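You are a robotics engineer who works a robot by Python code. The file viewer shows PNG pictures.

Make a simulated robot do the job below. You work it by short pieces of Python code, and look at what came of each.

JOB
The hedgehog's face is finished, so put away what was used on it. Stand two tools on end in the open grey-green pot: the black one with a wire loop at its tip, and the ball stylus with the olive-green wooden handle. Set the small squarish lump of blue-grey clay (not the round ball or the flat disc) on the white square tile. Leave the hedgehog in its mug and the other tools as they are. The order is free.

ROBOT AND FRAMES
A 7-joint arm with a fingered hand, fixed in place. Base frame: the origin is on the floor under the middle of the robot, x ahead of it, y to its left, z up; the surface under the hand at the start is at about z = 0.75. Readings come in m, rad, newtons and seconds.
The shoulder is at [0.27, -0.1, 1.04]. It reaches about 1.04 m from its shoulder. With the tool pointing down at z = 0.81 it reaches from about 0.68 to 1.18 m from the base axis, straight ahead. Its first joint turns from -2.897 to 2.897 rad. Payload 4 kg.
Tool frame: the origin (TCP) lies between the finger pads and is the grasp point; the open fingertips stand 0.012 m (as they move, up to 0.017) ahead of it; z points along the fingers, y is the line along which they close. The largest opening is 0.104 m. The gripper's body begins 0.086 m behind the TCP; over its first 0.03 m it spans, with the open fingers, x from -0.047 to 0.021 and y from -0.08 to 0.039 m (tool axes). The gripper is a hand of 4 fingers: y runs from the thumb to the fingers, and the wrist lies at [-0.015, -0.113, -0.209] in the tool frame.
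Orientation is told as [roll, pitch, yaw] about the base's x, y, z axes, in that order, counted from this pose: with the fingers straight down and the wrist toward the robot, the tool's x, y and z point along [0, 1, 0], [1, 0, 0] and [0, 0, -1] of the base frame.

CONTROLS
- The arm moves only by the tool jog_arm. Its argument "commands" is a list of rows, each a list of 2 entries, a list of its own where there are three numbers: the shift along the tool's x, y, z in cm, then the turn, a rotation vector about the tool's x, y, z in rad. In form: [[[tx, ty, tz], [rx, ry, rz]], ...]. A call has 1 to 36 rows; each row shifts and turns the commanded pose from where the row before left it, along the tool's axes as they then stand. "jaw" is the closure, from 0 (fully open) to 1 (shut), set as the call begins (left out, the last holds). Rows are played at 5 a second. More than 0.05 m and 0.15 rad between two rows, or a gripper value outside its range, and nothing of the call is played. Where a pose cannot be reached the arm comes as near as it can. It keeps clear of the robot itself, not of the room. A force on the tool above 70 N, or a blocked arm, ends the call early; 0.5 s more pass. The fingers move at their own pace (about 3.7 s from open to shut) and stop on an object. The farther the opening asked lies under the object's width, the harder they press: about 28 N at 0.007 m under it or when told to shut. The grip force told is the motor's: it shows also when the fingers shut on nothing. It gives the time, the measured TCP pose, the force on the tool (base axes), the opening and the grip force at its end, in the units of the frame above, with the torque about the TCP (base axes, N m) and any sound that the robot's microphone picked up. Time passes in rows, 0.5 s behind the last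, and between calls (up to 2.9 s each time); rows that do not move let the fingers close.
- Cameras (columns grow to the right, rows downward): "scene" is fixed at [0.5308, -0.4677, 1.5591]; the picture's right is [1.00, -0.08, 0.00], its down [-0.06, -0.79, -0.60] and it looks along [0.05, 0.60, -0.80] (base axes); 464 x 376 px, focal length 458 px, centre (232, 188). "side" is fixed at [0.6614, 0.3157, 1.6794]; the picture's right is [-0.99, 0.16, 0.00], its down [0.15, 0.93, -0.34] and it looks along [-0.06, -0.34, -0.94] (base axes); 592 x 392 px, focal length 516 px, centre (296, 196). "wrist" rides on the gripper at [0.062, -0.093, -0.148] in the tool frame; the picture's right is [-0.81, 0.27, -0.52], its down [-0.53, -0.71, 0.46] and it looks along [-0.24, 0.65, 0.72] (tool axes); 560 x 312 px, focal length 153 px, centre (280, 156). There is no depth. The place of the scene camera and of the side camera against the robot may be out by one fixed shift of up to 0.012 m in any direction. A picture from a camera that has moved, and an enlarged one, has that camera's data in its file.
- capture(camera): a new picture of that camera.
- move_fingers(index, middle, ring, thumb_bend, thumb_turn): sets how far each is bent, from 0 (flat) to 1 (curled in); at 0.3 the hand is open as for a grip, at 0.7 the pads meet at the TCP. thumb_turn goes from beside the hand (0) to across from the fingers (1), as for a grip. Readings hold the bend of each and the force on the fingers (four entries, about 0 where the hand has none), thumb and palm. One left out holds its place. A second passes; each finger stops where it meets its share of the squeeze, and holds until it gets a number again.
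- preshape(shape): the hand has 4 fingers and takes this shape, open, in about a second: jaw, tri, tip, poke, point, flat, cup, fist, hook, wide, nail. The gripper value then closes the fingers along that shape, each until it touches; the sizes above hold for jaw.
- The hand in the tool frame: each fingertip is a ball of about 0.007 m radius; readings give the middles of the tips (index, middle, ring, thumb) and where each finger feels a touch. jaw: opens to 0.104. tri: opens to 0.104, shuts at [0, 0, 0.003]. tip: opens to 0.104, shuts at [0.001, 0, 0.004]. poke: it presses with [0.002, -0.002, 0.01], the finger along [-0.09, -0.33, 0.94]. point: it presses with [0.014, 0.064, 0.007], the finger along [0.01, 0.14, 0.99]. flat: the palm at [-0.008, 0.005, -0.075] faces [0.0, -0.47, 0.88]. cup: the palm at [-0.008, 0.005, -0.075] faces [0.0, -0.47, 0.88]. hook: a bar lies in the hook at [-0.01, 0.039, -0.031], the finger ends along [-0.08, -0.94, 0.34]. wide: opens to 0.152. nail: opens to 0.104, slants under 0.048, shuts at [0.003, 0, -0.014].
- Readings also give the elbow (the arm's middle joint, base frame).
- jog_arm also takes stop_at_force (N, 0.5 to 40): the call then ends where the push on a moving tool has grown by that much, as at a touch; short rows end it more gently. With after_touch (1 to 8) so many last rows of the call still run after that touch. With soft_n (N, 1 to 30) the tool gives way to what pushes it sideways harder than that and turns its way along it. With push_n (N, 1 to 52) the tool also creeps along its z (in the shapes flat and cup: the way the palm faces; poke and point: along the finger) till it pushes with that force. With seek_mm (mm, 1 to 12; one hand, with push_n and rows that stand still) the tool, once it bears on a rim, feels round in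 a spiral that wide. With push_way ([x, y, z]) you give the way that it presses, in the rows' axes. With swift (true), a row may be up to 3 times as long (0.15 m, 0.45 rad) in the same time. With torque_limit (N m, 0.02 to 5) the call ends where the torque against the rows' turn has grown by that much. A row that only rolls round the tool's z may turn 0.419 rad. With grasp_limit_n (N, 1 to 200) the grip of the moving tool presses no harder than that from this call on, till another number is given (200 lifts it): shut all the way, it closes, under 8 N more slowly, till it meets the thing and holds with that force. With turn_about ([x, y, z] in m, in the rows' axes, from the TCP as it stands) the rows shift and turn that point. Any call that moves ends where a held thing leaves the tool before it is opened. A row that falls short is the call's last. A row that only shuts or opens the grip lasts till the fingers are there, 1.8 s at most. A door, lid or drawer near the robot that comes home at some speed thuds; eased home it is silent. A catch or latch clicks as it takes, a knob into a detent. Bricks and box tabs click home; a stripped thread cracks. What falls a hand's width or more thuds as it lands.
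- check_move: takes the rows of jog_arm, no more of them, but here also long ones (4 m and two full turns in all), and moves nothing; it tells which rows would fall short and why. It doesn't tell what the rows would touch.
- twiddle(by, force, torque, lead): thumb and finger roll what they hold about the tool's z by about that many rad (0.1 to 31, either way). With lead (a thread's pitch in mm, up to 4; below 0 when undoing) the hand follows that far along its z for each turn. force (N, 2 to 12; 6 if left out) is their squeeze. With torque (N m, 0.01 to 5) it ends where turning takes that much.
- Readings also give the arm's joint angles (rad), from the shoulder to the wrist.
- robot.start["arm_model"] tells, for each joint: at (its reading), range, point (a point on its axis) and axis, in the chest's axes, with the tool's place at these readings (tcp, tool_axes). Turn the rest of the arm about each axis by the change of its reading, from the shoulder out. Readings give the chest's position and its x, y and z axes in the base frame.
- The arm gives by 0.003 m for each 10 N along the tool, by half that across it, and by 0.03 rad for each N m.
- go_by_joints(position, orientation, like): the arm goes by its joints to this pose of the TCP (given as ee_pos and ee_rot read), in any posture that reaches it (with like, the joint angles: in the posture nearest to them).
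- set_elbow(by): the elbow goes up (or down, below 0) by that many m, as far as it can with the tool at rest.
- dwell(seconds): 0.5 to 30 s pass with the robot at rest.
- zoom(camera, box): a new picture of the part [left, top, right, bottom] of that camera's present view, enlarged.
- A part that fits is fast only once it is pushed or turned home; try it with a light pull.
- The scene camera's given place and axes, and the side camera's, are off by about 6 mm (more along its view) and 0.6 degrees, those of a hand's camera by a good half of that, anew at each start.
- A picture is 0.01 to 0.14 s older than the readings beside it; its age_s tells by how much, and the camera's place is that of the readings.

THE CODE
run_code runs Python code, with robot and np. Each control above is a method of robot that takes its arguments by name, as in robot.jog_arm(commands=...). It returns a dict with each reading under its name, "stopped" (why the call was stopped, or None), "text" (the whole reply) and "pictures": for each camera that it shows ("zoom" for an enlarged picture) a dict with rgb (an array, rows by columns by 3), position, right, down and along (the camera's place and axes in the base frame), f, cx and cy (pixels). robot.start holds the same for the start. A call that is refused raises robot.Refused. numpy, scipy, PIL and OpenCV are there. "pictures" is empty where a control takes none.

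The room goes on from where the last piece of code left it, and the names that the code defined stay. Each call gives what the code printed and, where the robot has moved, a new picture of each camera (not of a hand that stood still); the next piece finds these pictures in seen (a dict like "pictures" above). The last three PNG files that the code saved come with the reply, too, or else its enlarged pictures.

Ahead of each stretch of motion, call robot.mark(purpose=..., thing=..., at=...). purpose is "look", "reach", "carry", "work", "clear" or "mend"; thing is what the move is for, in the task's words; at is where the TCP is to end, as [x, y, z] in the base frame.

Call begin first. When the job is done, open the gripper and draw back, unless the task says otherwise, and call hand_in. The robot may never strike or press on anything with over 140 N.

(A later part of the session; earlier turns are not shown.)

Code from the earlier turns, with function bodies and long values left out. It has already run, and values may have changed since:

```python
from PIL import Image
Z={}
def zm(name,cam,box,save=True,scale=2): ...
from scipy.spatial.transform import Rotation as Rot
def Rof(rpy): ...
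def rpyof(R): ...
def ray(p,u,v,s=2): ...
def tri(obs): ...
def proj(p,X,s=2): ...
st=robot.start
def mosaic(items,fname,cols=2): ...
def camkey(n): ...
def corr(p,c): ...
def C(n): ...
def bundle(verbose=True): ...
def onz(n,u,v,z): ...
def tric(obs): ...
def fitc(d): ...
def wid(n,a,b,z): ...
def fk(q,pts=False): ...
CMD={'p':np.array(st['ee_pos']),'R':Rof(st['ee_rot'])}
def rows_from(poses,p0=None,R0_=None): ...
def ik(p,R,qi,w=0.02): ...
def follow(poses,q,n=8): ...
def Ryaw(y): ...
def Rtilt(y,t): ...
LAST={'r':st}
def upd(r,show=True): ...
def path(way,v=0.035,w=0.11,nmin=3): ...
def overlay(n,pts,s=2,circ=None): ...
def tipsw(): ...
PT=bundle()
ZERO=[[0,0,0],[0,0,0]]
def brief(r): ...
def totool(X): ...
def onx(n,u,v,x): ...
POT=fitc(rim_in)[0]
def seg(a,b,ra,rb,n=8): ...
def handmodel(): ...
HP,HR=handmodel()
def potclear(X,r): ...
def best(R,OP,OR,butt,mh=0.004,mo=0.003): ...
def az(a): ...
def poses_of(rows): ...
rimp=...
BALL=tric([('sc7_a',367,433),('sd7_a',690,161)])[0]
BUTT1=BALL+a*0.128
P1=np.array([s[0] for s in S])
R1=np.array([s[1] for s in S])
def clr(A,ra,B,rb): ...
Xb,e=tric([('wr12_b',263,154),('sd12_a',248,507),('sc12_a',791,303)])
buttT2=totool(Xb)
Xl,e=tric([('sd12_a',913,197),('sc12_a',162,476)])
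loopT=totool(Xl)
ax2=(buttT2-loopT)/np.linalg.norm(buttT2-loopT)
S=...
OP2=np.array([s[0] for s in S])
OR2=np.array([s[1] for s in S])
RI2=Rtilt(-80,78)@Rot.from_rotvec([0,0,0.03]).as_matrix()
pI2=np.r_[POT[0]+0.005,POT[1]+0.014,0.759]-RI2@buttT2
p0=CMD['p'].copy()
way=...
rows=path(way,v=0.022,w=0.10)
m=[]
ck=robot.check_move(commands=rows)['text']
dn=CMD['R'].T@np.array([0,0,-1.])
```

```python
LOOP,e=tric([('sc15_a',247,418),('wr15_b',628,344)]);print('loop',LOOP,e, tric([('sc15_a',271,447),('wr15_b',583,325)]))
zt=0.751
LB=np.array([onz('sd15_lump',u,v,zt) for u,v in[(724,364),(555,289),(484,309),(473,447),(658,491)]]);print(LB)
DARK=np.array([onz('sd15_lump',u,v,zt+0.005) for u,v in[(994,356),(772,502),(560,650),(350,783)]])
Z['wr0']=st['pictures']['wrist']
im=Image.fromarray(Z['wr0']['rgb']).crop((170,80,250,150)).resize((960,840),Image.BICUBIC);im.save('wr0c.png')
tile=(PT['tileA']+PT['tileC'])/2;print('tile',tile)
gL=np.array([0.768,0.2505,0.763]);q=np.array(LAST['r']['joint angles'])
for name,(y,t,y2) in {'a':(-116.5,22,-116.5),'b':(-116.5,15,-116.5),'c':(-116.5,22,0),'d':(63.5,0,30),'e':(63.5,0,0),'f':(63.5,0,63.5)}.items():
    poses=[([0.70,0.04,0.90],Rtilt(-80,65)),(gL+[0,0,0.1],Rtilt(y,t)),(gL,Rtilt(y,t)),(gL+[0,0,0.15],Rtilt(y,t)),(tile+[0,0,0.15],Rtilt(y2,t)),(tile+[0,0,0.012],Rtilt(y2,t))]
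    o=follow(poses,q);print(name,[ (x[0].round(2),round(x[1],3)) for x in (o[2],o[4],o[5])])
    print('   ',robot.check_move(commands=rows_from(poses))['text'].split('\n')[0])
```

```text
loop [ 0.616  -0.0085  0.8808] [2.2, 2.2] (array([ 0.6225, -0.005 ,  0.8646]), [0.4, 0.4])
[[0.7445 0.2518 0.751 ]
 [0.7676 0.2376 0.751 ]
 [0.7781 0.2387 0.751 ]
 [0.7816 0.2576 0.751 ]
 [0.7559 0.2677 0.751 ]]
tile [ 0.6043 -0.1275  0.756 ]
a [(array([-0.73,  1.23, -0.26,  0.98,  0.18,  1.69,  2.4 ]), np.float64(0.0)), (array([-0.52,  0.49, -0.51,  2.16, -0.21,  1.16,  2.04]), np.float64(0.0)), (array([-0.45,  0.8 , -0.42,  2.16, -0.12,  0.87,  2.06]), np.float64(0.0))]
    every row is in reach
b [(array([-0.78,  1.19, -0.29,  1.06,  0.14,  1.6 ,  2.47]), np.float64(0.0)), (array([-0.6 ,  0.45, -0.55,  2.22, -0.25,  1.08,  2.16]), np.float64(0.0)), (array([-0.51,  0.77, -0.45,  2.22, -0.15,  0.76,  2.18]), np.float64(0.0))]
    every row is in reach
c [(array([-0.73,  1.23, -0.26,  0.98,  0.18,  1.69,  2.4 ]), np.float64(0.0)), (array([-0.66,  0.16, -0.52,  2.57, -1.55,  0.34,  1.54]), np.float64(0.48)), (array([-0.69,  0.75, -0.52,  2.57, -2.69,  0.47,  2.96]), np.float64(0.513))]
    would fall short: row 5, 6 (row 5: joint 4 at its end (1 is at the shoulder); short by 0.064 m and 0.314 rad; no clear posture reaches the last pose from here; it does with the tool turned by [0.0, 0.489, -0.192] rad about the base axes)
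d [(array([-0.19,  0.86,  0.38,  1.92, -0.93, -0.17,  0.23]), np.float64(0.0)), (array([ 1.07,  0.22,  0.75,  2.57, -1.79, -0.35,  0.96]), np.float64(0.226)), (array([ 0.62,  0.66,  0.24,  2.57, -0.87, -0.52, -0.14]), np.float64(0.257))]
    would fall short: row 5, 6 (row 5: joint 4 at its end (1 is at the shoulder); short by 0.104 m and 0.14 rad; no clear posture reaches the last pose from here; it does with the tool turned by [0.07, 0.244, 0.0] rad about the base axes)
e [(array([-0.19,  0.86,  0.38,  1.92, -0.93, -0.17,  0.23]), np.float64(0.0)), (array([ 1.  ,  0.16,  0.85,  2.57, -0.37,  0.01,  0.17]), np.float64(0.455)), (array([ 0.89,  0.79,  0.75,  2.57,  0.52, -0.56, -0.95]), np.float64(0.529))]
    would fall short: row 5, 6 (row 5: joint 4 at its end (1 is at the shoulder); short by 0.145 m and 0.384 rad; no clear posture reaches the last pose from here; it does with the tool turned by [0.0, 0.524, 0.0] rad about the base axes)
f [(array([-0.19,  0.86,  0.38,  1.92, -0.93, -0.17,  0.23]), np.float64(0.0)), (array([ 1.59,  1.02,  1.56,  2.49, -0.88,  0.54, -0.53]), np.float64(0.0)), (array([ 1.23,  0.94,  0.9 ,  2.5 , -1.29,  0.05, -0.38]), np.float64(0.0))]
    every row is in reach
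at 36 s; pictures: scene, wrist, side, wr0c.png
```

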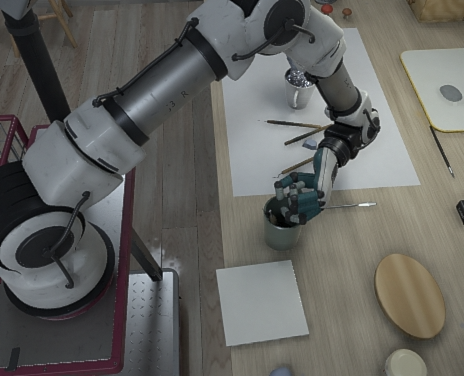

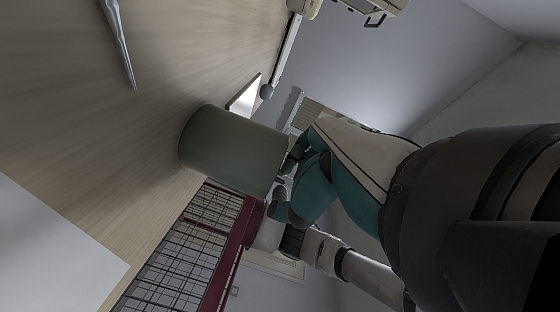

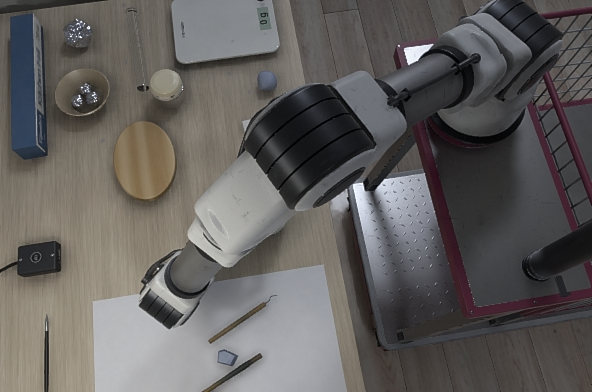

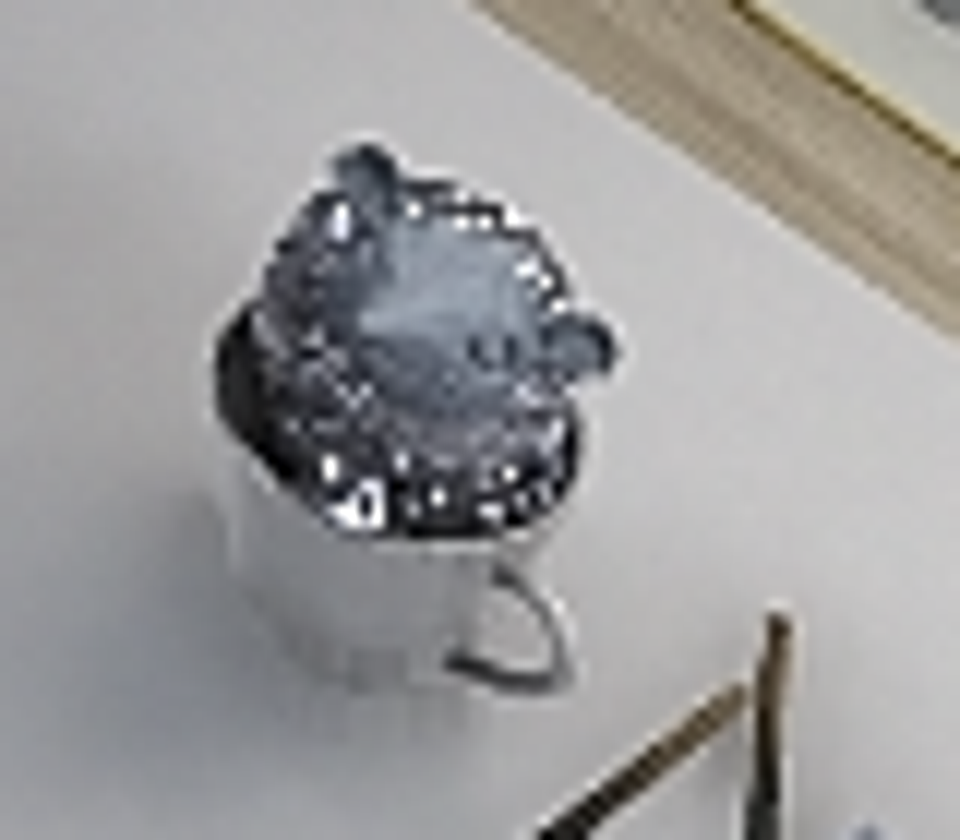

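```python
HH=[tric([('wr0',400,213.6),('sc_mug',306,133)]),tric([('wr0',440,218),('sc_mug',455,215)]),tric([('wr0',400.4,185.8),('sc_mug',447,72)]),tric([('wr0',2*(170+498/12),2*(80+575/12)),('sc_mug',402,435)])];print(HH)
MUGP=np.array([h[0] for h in HH]+[[0.76,0.403,0.80],[0.76,0.403,0.84],[0.768,0.403,0.87],[0.742,0.345,0.80]]);MUGR=np.array([.008,.012,.012,.01,.045,.047,.04,.025])
BP=np.array([[-.015,-.05,-.125],[-.015,-.071,-.153],[-.015,-.113,-.209],[.062,-.093,-.148],[0,-.05,-.06],[0,-.05,-.095],[-.012,0,-.09]]);BR=np.array([.042,.048,.07,.03,.016,.025,.04])
e1=LB[1]-LB[0];e2=LB[3]-LB[4];ax=e1/np.linalg.norm(e1)+e2/np.linalg.norm(e2);yL=np.degrees(np.arctan2(ax[1],ax[0]))-90;print(yL)
Rl=Ryaw(yL);loc=(LB-LB.mean(0))@Rl;print(loc)
xs=0.0015
y1=np.interp(xs,loc[[0,1],0],loc[[0,1],1]);y2=np.interp(xs,loc[[4,3],0],loc[[4,3],1]);print('width',y1-y2)
gL=LB.mean(0)+Rl@np.array([xs,(y1+y2)/2,0]);gL[2]=0.7605;print(gL)
RL=Rtilt(yL,22);tL=gL-RL@np.array([0.001,0,0.004])
print('mug clearance',clr(tL+BP@RL.T,BR,MUGP,MUGR))
p0=CMD['p'].copy()
r=brief(robot.jog_arm(commands=path([(p0+[0.045,0.018,0.035],Rtilt(-82,70))],v=0.02)))
robot.mark(purpose='reach',thing='small squarish lump of blue-grey clay',at=list(map(float,tL)))
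r=brief(robot.preshape(shape='tip'))
way=[([0.745,0.17,0.865],Rtilt(-103,38)),(tL+[0,-0.004,0.07],RL),(tL+[0,0,0.025],RL)]
rows=path(way,v=0.02,w=0.10);print(len(rows))
m=[(clr(p+BP@R.T,BR,MUGP,MUGR),potclear(p+HP@R.T,HR).min()) for p,R in poses_of(rows)];print(np.round(m,3).T)
ck=robot.check_move(commands=rows)['text'];print(ck)
if np.min(m)>0.025 and ck.startswith('every row'):
    r=brief(robot.jog_arm(commands=rows,jaw=0.70));print(r['joint angles'],r['fingertips'])
    zm('wr16_b','wrist',[205,130,330,240],save=False);zm('sc16_a','scene',[272,105,349,167],save=False);zm('sd16_a','side',[178,325,277,391],save=False)
    T6=tipsw()
    for n in('wr16_b','sc16_a','sd16_a'): overlay(n,list(LB)+[gL],circ=[(T6[0],0.007),(T6[3],0.008)])
```

```text
[(array([0.713 , 0.3936, 0.905 ]), [0.5, 0.5]), (array([0.7488, 0.3613, 0.8998]), [0.5, 0.5]), (array([0.7561, 0.4204, 0.9017]), [0.8, 0.8]), (array([0.7441, 0.3655, 0.8183]), [1.1, 1.1])]
-116.54856141441712
[[-0.0193  0.0084  0.    ]
 [ 0.0077  0.0108  0.    ]
 [ 0.0165  0.0051  0.    ]
 [ 0.0113 -0.0134  0.    ]
 [-0.0162 -0.0109  0.    ]]
width 0.02277170177019793
[0.7674 0.251  0.7605]
mug clearance 0.047755250887638566
37.5 stop None pos [0.6855, 0.0349, 0.8897] rot [-1.223, 0.0, -1.433] F [-0.8, -0.4, 0.1] w 0.017 gf 0.0 ff [0.1, 0.0, 0.1, 0.0, 0.0, 0.0] tips [0.0032, 0.0162, -0.0123] [0.0015, -0.0156, -0.0146]
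38.4 stop None pos [0.6855, 0.0349, 0.8897] rot [-1.223, 0.0, -1.433] F [-0.9, 0.2, 0.2] w 0.0967 gf 0.0 ff [0.1, 0.0, 0.0, 0.1, 0.0, 0.1] tips [-0.0001, 0.0549, 0.0039] [0.0011, -0.0566, 0.0024]
17
[[0.149 0.15  0.152 0.152 0.151 0.15  0.147 0.142 0.128 0.113 0.096 0.083 0.073 0.065 0.058 0.054 0.054]
 [0.044 0.046 0.051 0.057 0.065 0.074 0.086 0.098 0.11  0.123 0.139 0.153 0.162 0.163 0.164 0.164 0.165]]
every row is in reach
fingertips at the last pose, as now bent (base frame): [[0.741, 0.2, 0.787], [0.779, 0.249, 0.837], [0.769, 0.257, 0.851], [0.795, 0.303, 0.787]]
42.4 stop None pos [0.7676, 0.2501, 0.7892] rot [-0.388, -0.004, -2.031] F [-0.6, 0.3, 0.4] w 0.0311 gf 0.0 ff [0.1, 0.0, 0.1, 0.0, 0.0, 0.0] tips [-0.0003, 0.0229, 0.0036] [0.0003, -0.0228, 0.0025]
[-0.733, 1.182, -0.274, 1.004, 0.175, 1.721, 2.388] [[-0.0003, 0.0229, 0.0036], [-0.0084, -0.0048, -0.0472], [-0.0252, -0.0068, -0.0554], [0.0003, -0.0228, 0.0025]]
wr16_b 433.2 315.5 73.7 (312, 560, 3)
sc16_a 2759.0 -241.0 501.4 (376, 464, 3)
sd16_a 3066.9 702.8 -766.2 (392, 592, 3)
at 42 s; pictures: scene, wrist, side, wr16_b.png, sc16_a.png, sd16_a.png
```

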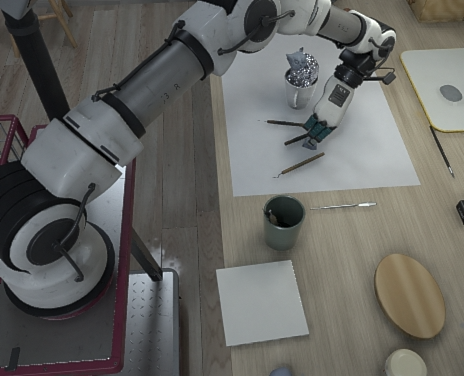

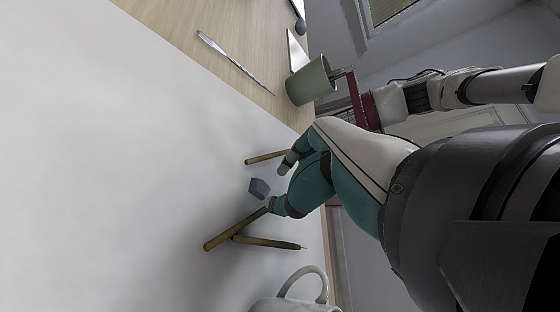

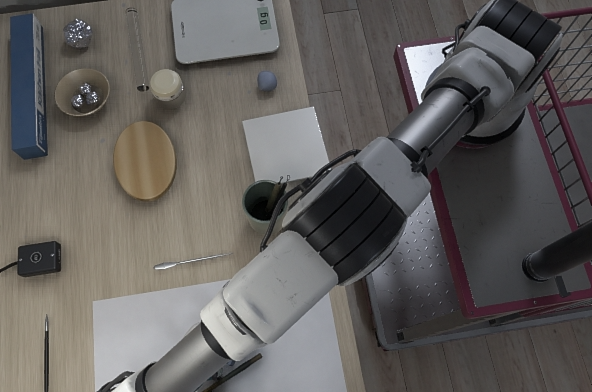

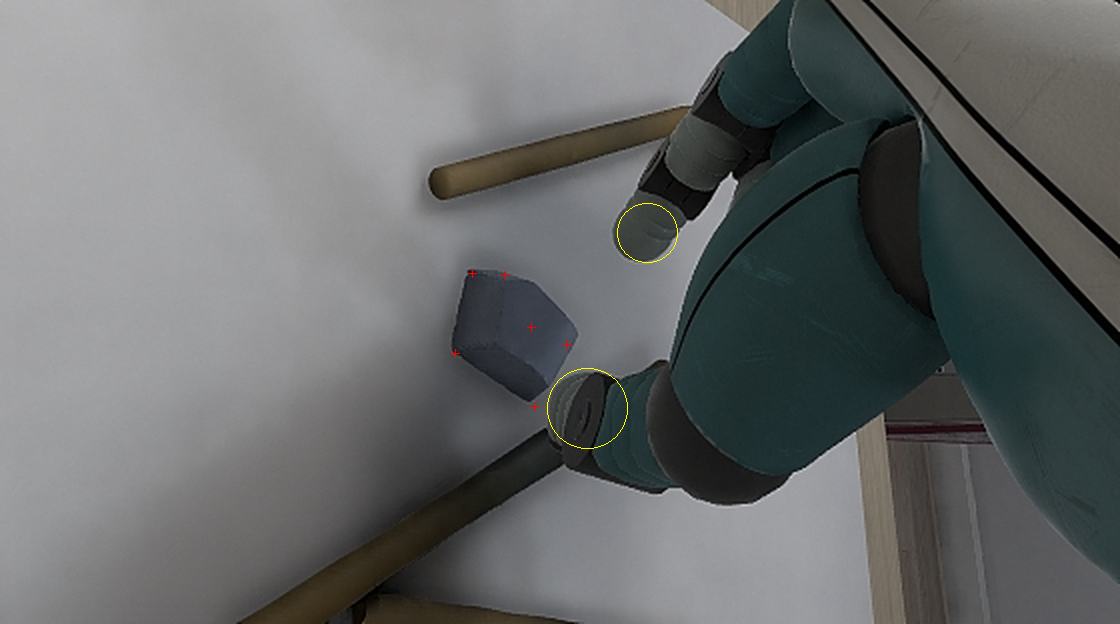

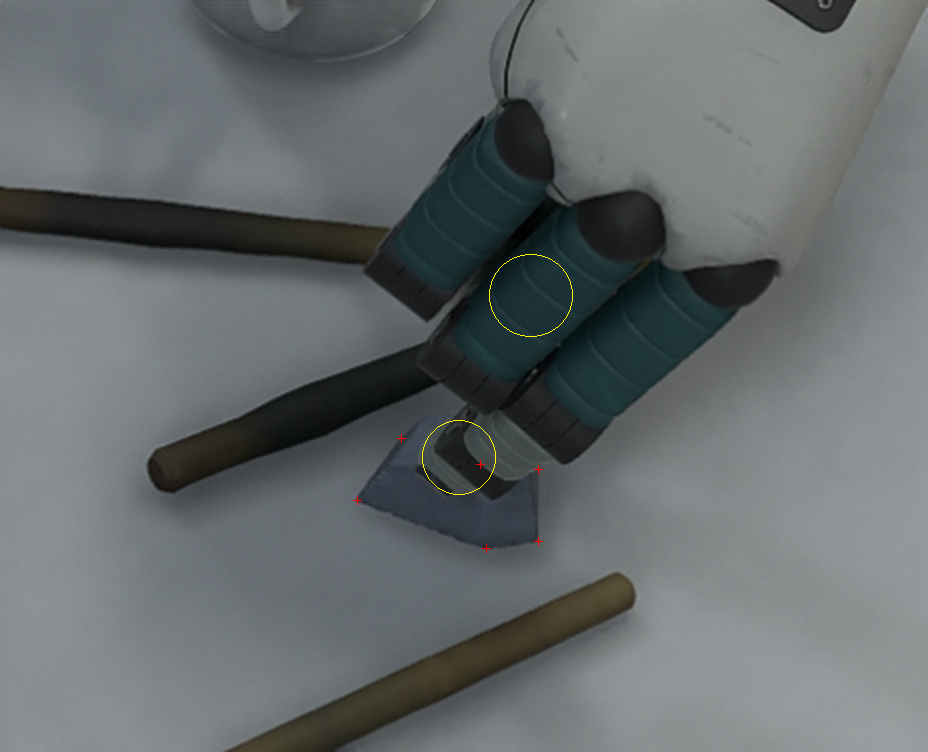

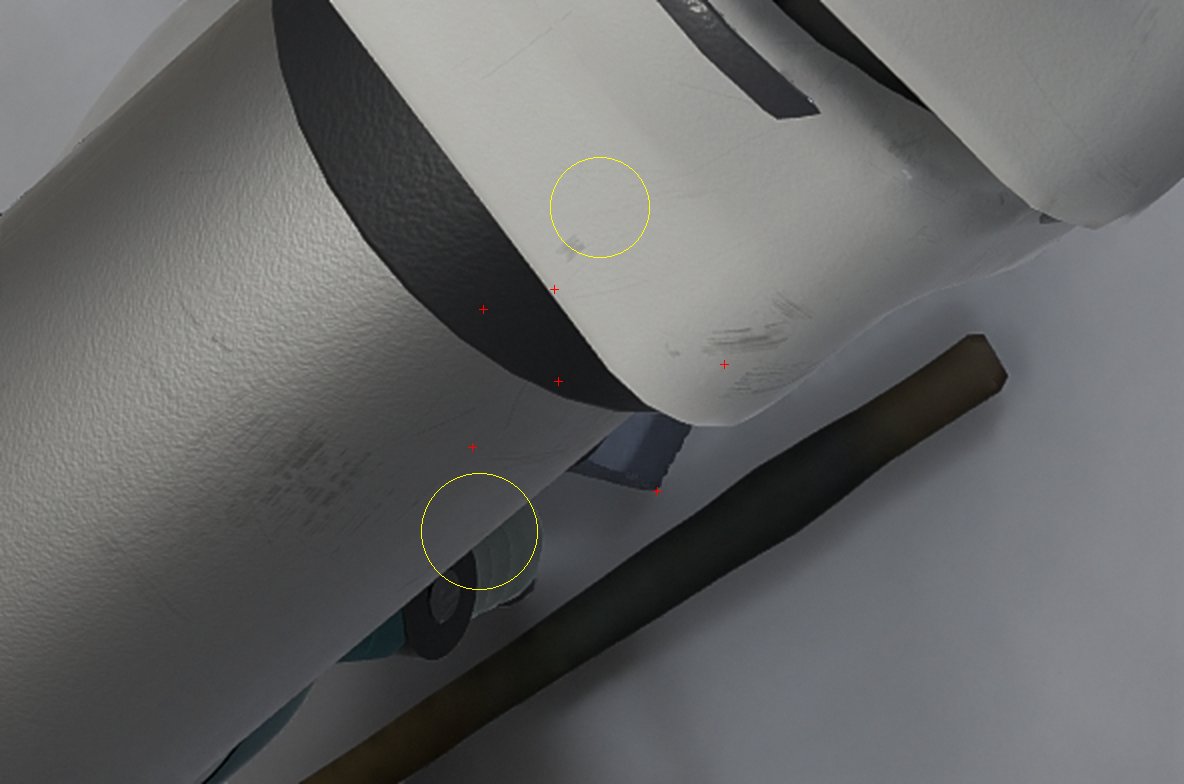

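```python
g=gL.copy();g[2]=0.7598
tL=g-RL@np.array([0.0,0.0002,0.003])
r=brief(robot.jog_arm(commands=path([(tL,RL)],v=0.012),stop_at_force=3))
T=tipsw();print(T[0],T[3],Rl.T@((T[0]+T[3])/2-g))
zm('wr17_b','wrist',[225,135,330,230]);zm('sc17_a','scene',[272,110,349,172])
```

```text
44.1 stop None pos [0.7689, 0.2501, 0.7638] rot [-0.382, -0.001, -2.041] F [-0.3, -0.8, 0.5] w 0.0315 gf 0.0 ff [0.1, 0.1, 0.0, 0.0, 0.1, 0.0] tips [-0.0003, 0.0229, 0.0036] [0.0003, -0.0228, 0.0025]
[0.7571 0.2304 0.7606] [0.7786 0.2707 0.7613] [ 0.0006  0.0002 -0.0012]
wr17_b 501.6 288.2 69.0 (312, 560, 3)
sc17_a 2759.0 -241.0 471.2 (376, 464, 3)
at 44 s; pictures: scene, wrist, side, wr17_b.png, sc17_a.png
```

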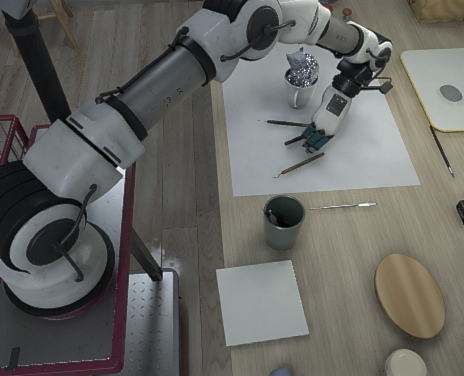

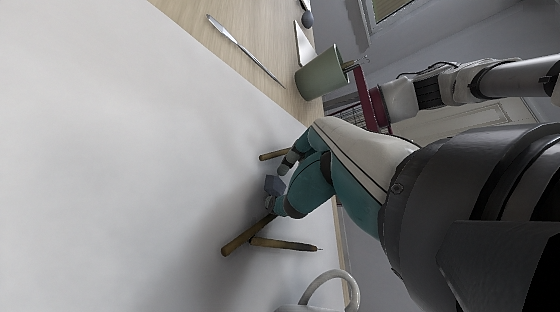

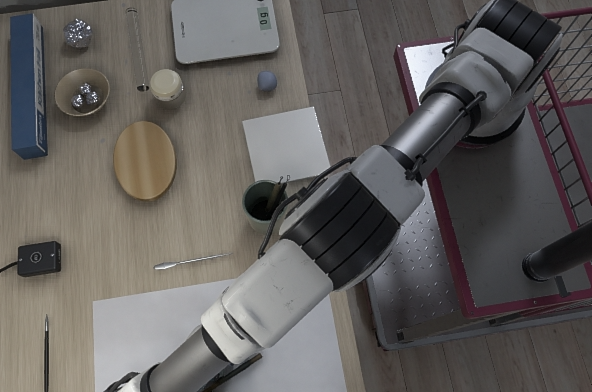

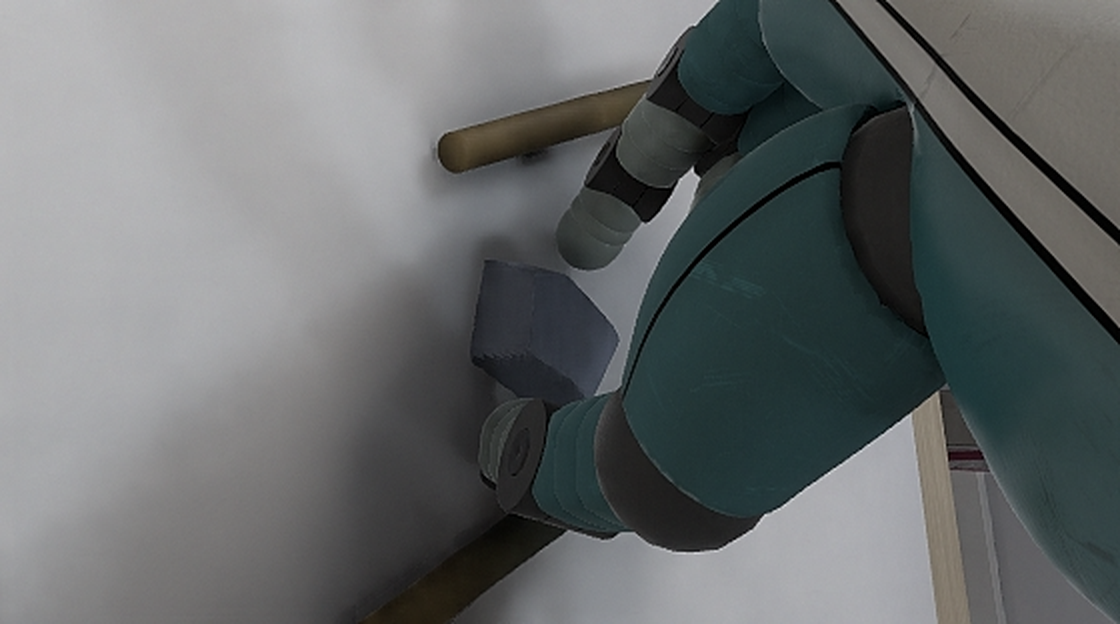

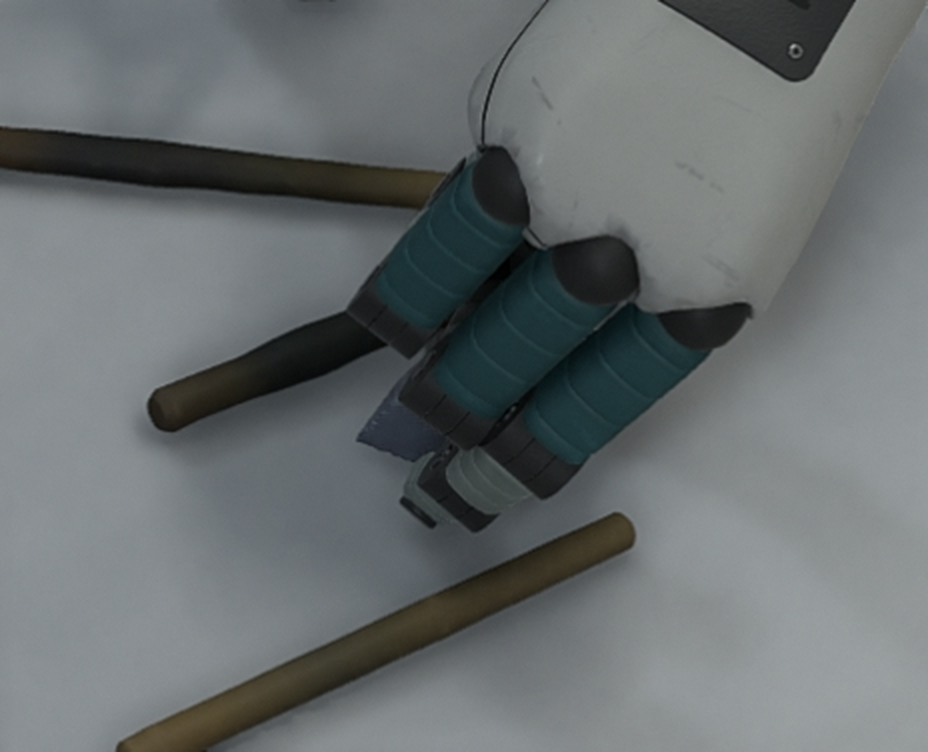

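```python
dn=CMD['R'].T@np.array([0,0,-1.])
r=brief(robot.jog_arm(commands=[[list(map(float,dn*0.17)),[0,0,0]]]+[ZERO]*5,jaw=1.0,grasp_limit_n=4))
T=tipsw();print(T[0],T[3]);zG=CMD['p'][2];RG=CMD['R'].copy();pG=CMD['p'].copy()
print([CMD['p']+CMD['R']@np.array(t) for t in (r.get('touch') or []) if t])
zm('wr18_b','wrist',[225,135,330,230])
```

```text
45.7 stop None pos [0.7687, 0.2501, 0.7632] rot [-0.382, -0.003, -2.041] F [-1.0, -1.2, 4.3] w 0.0055 gf 4.3 ff [1.5, 0.1, 0.0, 0.0, 0.1, 0.1] tips [0.0002, 0.0139, 0.0049] [-0.0002, -0.0144, 0.003]
    mean force: [-0.54, -1.41, 4.52]
    touch: [[0.0034, 0.0173, 0.0141], -, -, -]
[0.7609 0.2384 0.7586] [0.7741 0.2635 0.7604]
[array([0.759 , 0.2356, 0.7489])]
wr18_b 501.6 288.2 69.0 (312, 560, 3)
at 46 s; pictures: scene, wrist, side, wr18_b.png
```

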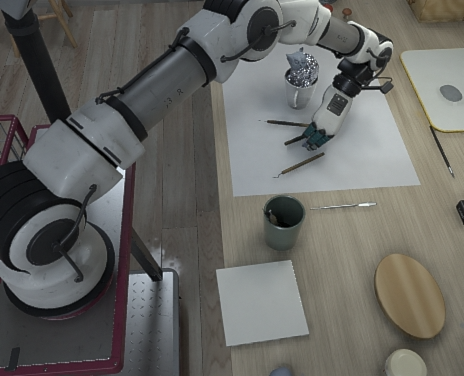

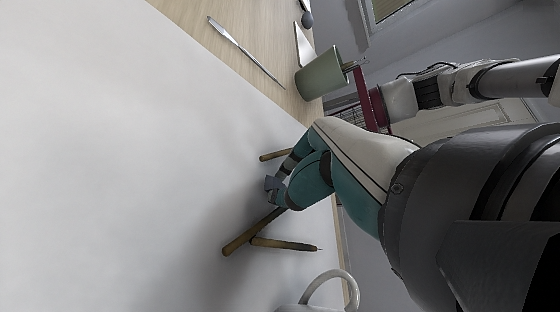

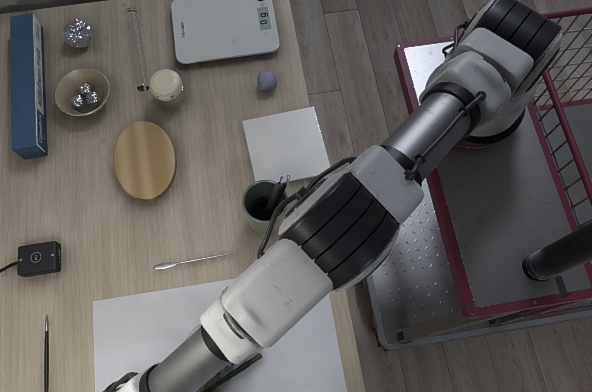

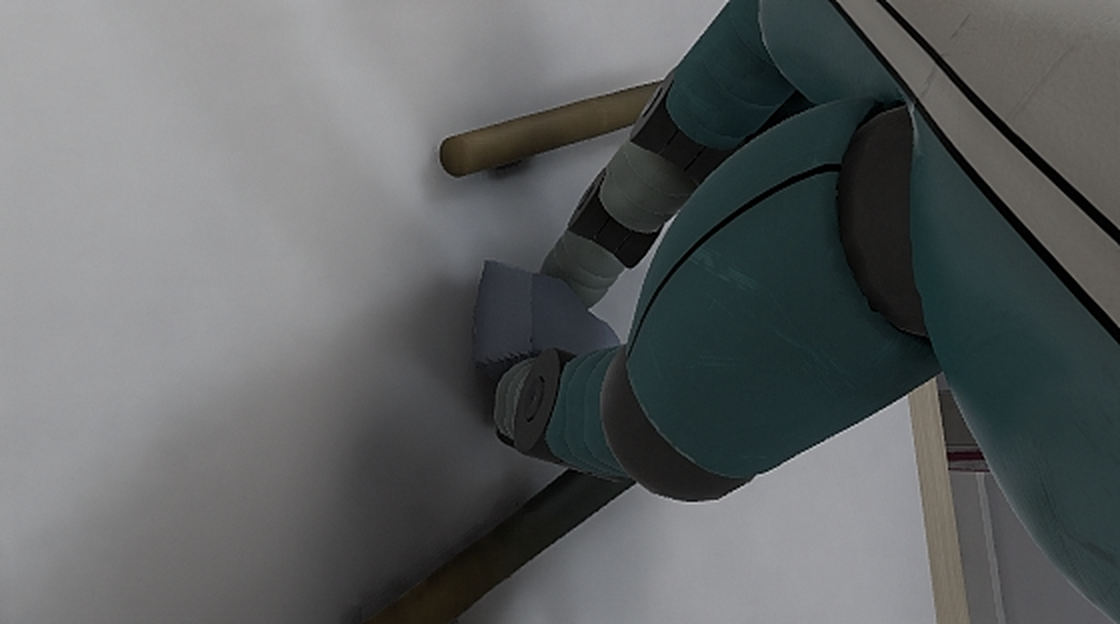

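```python
r=brief(robot.dwell(seconds=0.5));print(r['bend'])
zm('wr19_b','wrist',[235,160,328,215],save=False);zm('sc19_a','scene',[272,110,349,172],save=False);zm('sd19_a','side',[178,325,277,391],save=False)
T6=tipsw()
for n in('wr19_b','sc19_a','sd19_a'): overlay(n,list(LB),circ=[(T6[0],0.007),(T6[3],0.008)])
```

```text
46.2 stop None pos [0.7686, 0.2502, 0.7631] rot [-0.382, -0.003, -2.041] F [-1.1, -1.0, 5.9] w 0.0051 gf 4.2 ff [1.2, 0.0, 0.0, 0.0, 0.1, 0.0] tips [0.0003, 0.0128, 0.0049] [-0.0002, -0.0144, 0.003]
    mean force: [-0.53, -1.67, 5.1]
    touch: [[0.0025, 0.0156, 0.0135], -, -, -]
[0.63, 0.97, 0.99, 0.67, 1.0]
wr19_b 866.5 271.5 -22.7 (312, 560, 3)
sc19_a 2759.0 -241.0 471.2 (376, 464, 3)
sd19_a 3066.9 702.8 -766.2 (392, 592, 3)
at 46 s; pictures: scene, wrist, side, wr19_b.png, sc19_a.png, sd19_a.png
```

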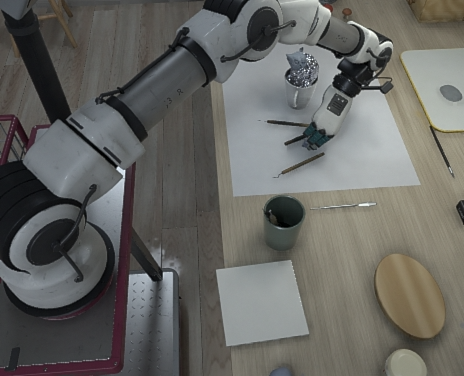

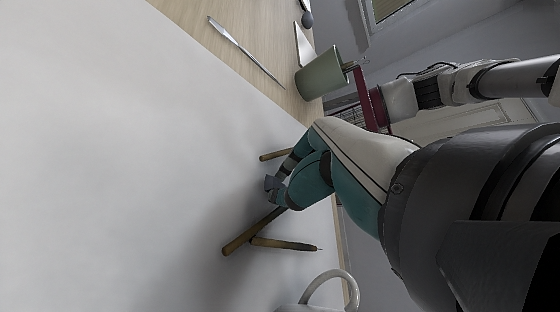

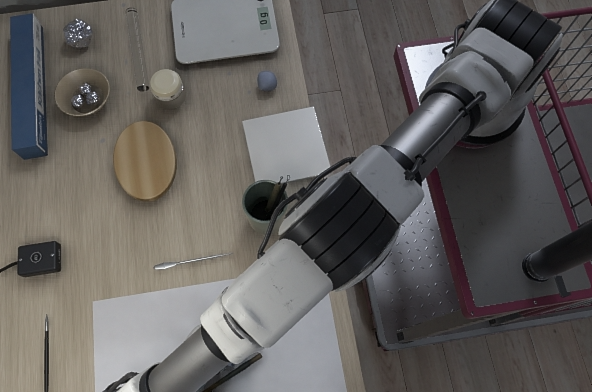

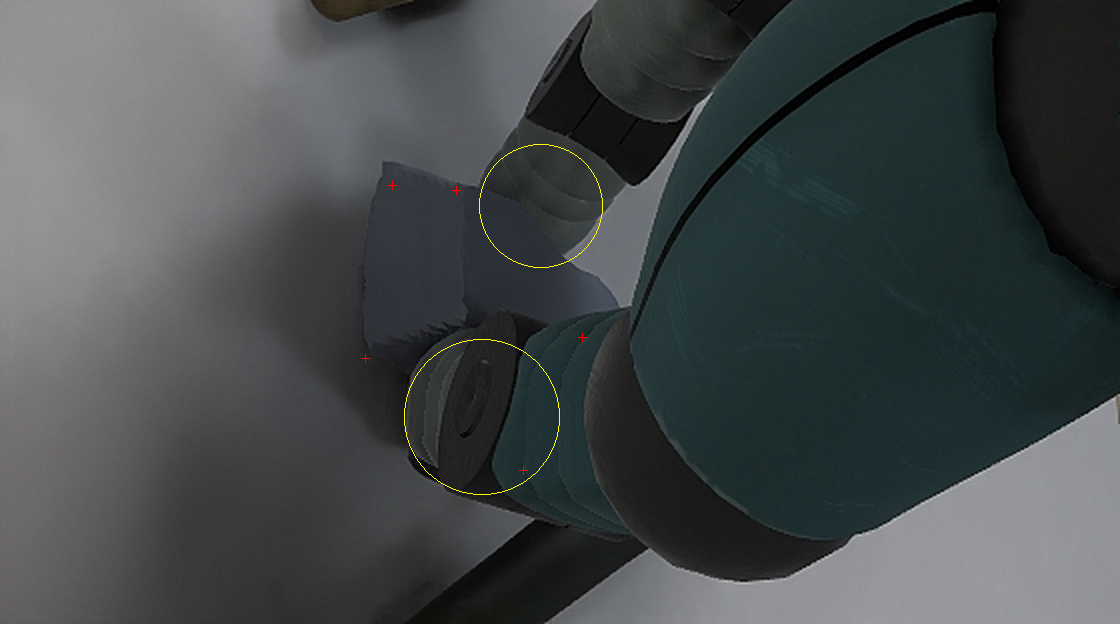

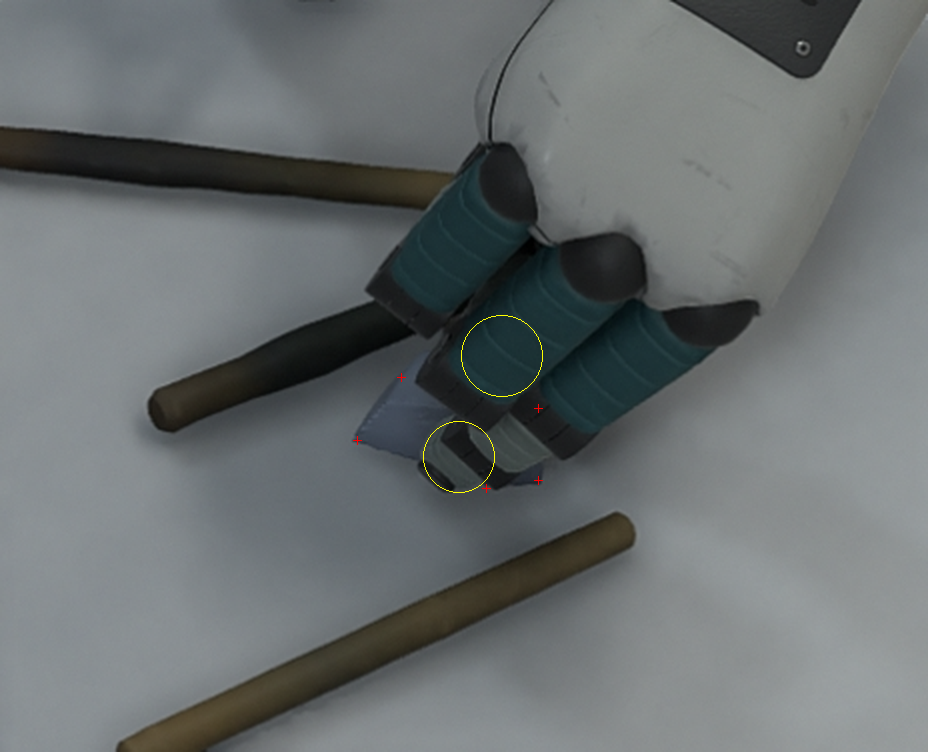

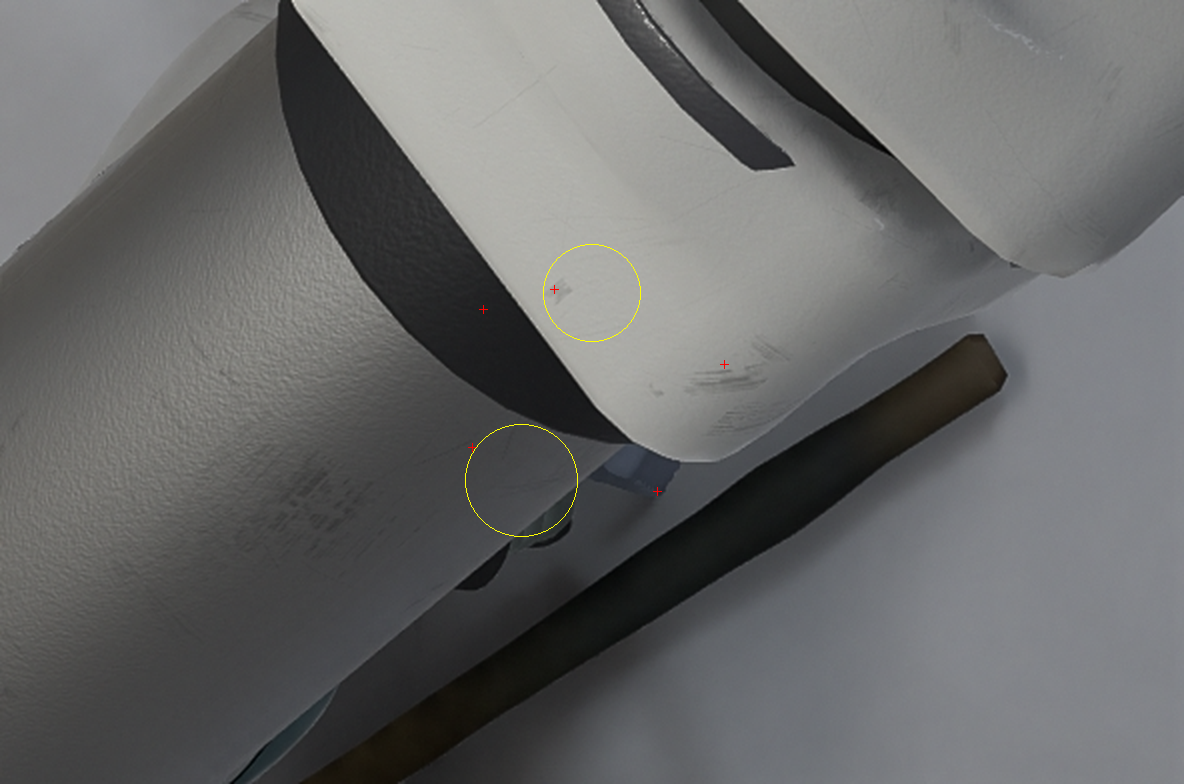

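```python
place=tile+np.array([0.003,-0.008,0])
robot.mark(purpose='carry',thing='small squarish lump of blue-grey clay',at=[float(place[0]),float(place[1]),0.77])
up=CMD['R'].T@np.array([0,0,1.])
r=brief(robot.jog_arm(commands=[[list(map(float,up*d)),[0,0,0]] for d in(0.5,0.8,0.8,0.8)],grasp_limit_n=2.5))
zm('wr20_b','wrist',[235,160,328,215],save=False);zm('sc20_a','scene',[272,105,349,167],save=False);zm('sd20_a','side',[178,325,277,391],save=False)
T6=tipsw()
for n in('wr20_b','sc20_a','sd20_a'): overlay(n,list(LB),circ=[(T6[0],0.007),(T6[3],0.008)])
```

```text
47.5 stop None pos [0.7691, 0.2507, 0.7911] rot [-0.382, -0.001, -2.041] F [0.0, 0.1, -1.0] w 0.0043 gf 2.3 ff [0.0, 0.1, 0.0, 0.0, 0.0, 0.1] tips [0.001, 0.0113, 0.005] [0.0001, -0.0139, 0.0026]
wr20_b 866.5 271.5 -22.7 (312, 560, 3)
sc20_a 2759.0 -241.0 501.4 (376, 464, 3)
sd20_a 3066.9 702.8 -766.2 (392, 592, 3)
at 47 s; pictures: scene, wrist, side, wr20_b.png, sc20_a.png, sd20_a.png
```

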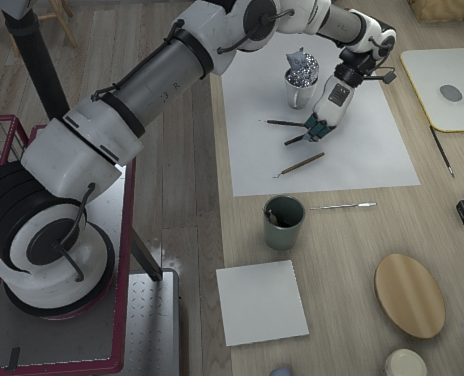

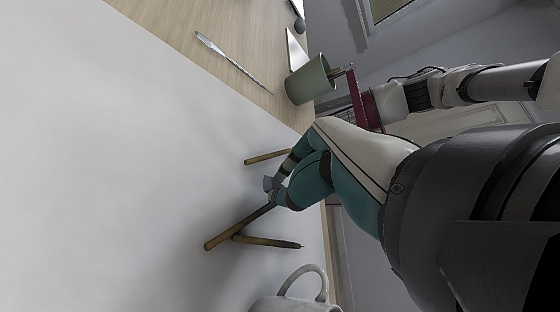

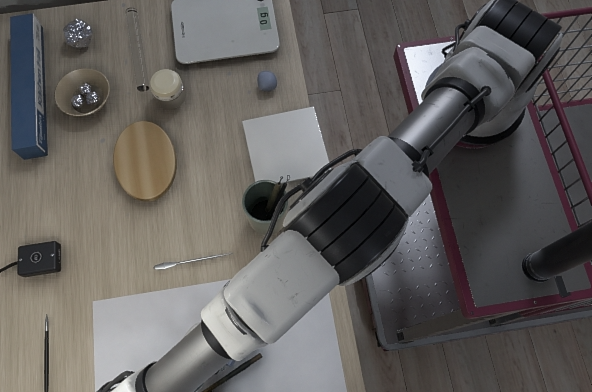

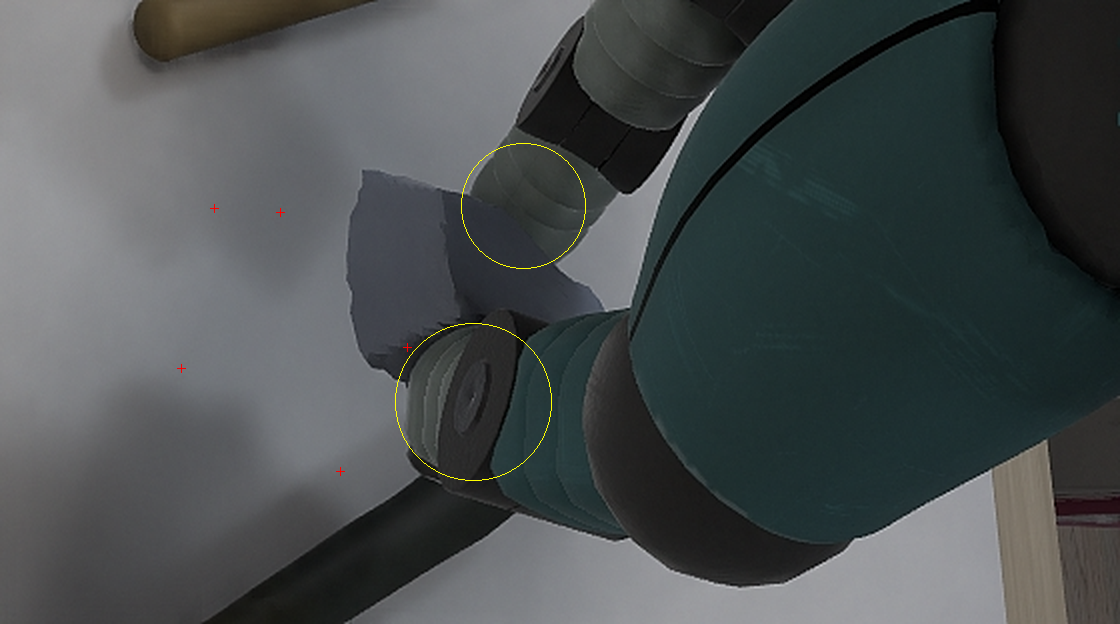

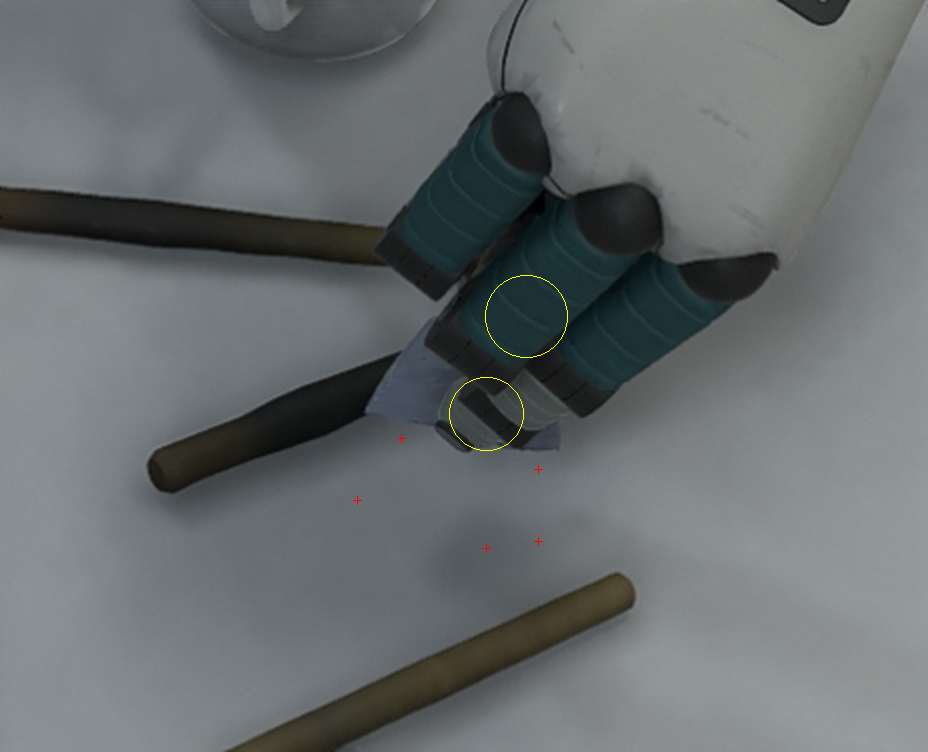

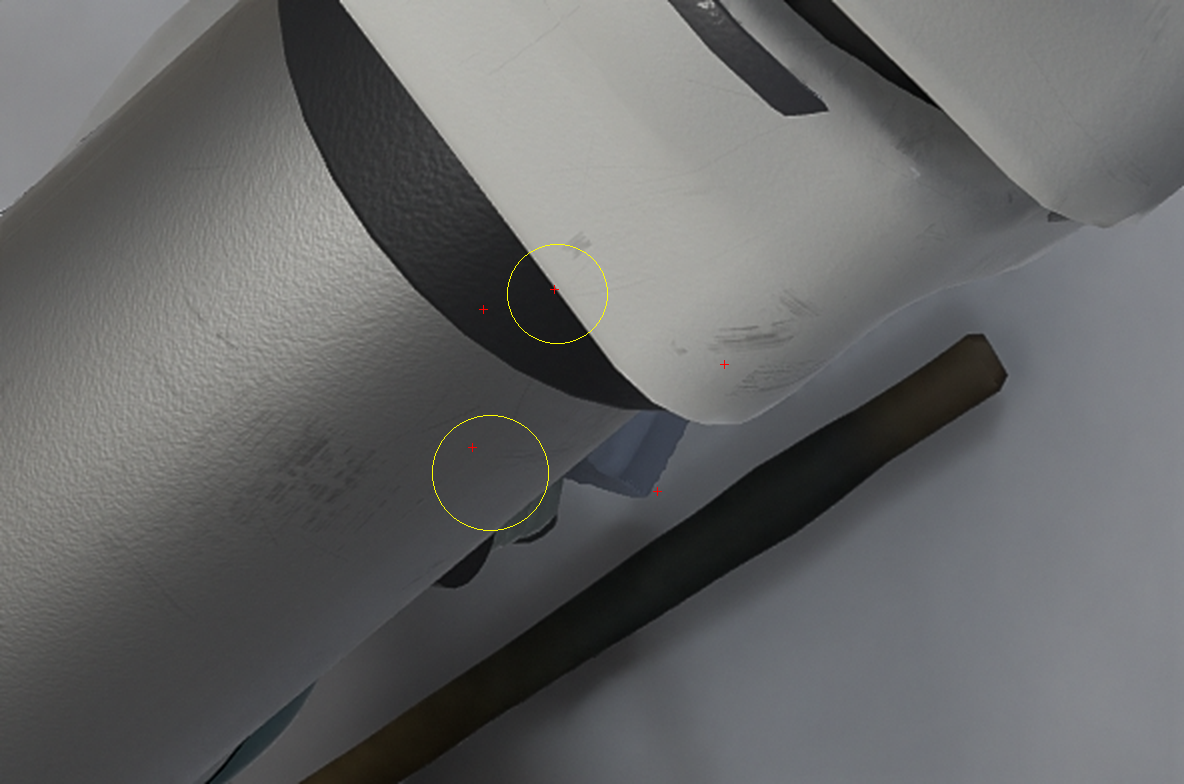

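```python
Rc=CMD['R'].copy()
TP=np.r_[P1,[LOOP,LOOP+[.007,.003,-.018]]];TR=np.r_[R1,.006,.005]
way=[([0.772,0.15,0.806],Rc),([0.765,0.0,0.806],Rc),([0.705,-0.098,0.803],Rc),([place[0]+0.022,place[1]+0.002,0.793],Rc),([place[0]+0.003,place[1],0.779],Rc)]
rows=path(way,v=0.028);print(len(rows))
m=[(potclear(p+HP@R.T,HR).min(),potclear(p+BP@R.T,BR).min(),clr(p+BP@R.T,BR,TP,TR)) for p,R in poses_of(rows)];print(np.round(m,3).T)
ck=robot.check_move(commands=rows)['text'];print(ck)
if np.min(m)>0.025 and ck.startswith('every row'):
    r=brief(robot.jog_arm(commands=rows,grasp_limit_n=1.8))
    zm('wr21_b','wrist',[235,160,328,215]);zm('sc21_a','scene',[225,268,302,330]);zm('sd21_a','side',[235,105,334,171])
```

```text
19
[[0.158 0.143 0.121 0.1   0.082 0.066 0.047 0.034 0.029 0.033 0.039 0.041 0.047 0.052 0.051 0.054 0.057 0.057 0.058]
 [0.181 0.166 0.146 0.126 0.108 0.091 0.077 0.068 0.063 0.062 0.062 0.063 0.065 0.061 0.056 0.054 0.055 0.056 0.056]
 [0.241 0.227 0.206 0.187 0.168 0.15  0.135 0.123 0.115 0.111 0.106 0.1   0.096 0.094 0.092 0.079 0.068 0.061 0.057]]
every row is in reach
fingertips at the last pose, as now bent (base frame): [[0.605, -0.145, 0.771], [0.624, -0.138, 0.829], [0.613, -0.13, 0.841], [0.616, -0.123, 0.774]]
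51.9 stop None pos [0.6098, -0.137, 0.7763] rot [-0.381, 0.002, -2.04] F [-0.8, 0.0, -0.8] w 0.0031 gf 1.5 ff [0.0, 0.0, 0.1, 0.0, 0.0, 0.1] tips [0.001, 0.0113, 0.005] [-0.0002, -0.0143, 0.0039]
wr21_b 866.5 271.5 -22.7 (312, 560, 3)
sc21_a 2759.0 42.2 -480.9 (376, 464, 3)
sd21_a 3066.9 364.3 540.5 (392, 592, 3)
at 52 s; pictures: scene, wrist, side, wr21_b.png, sc21_a.png, sd21_a.png
```

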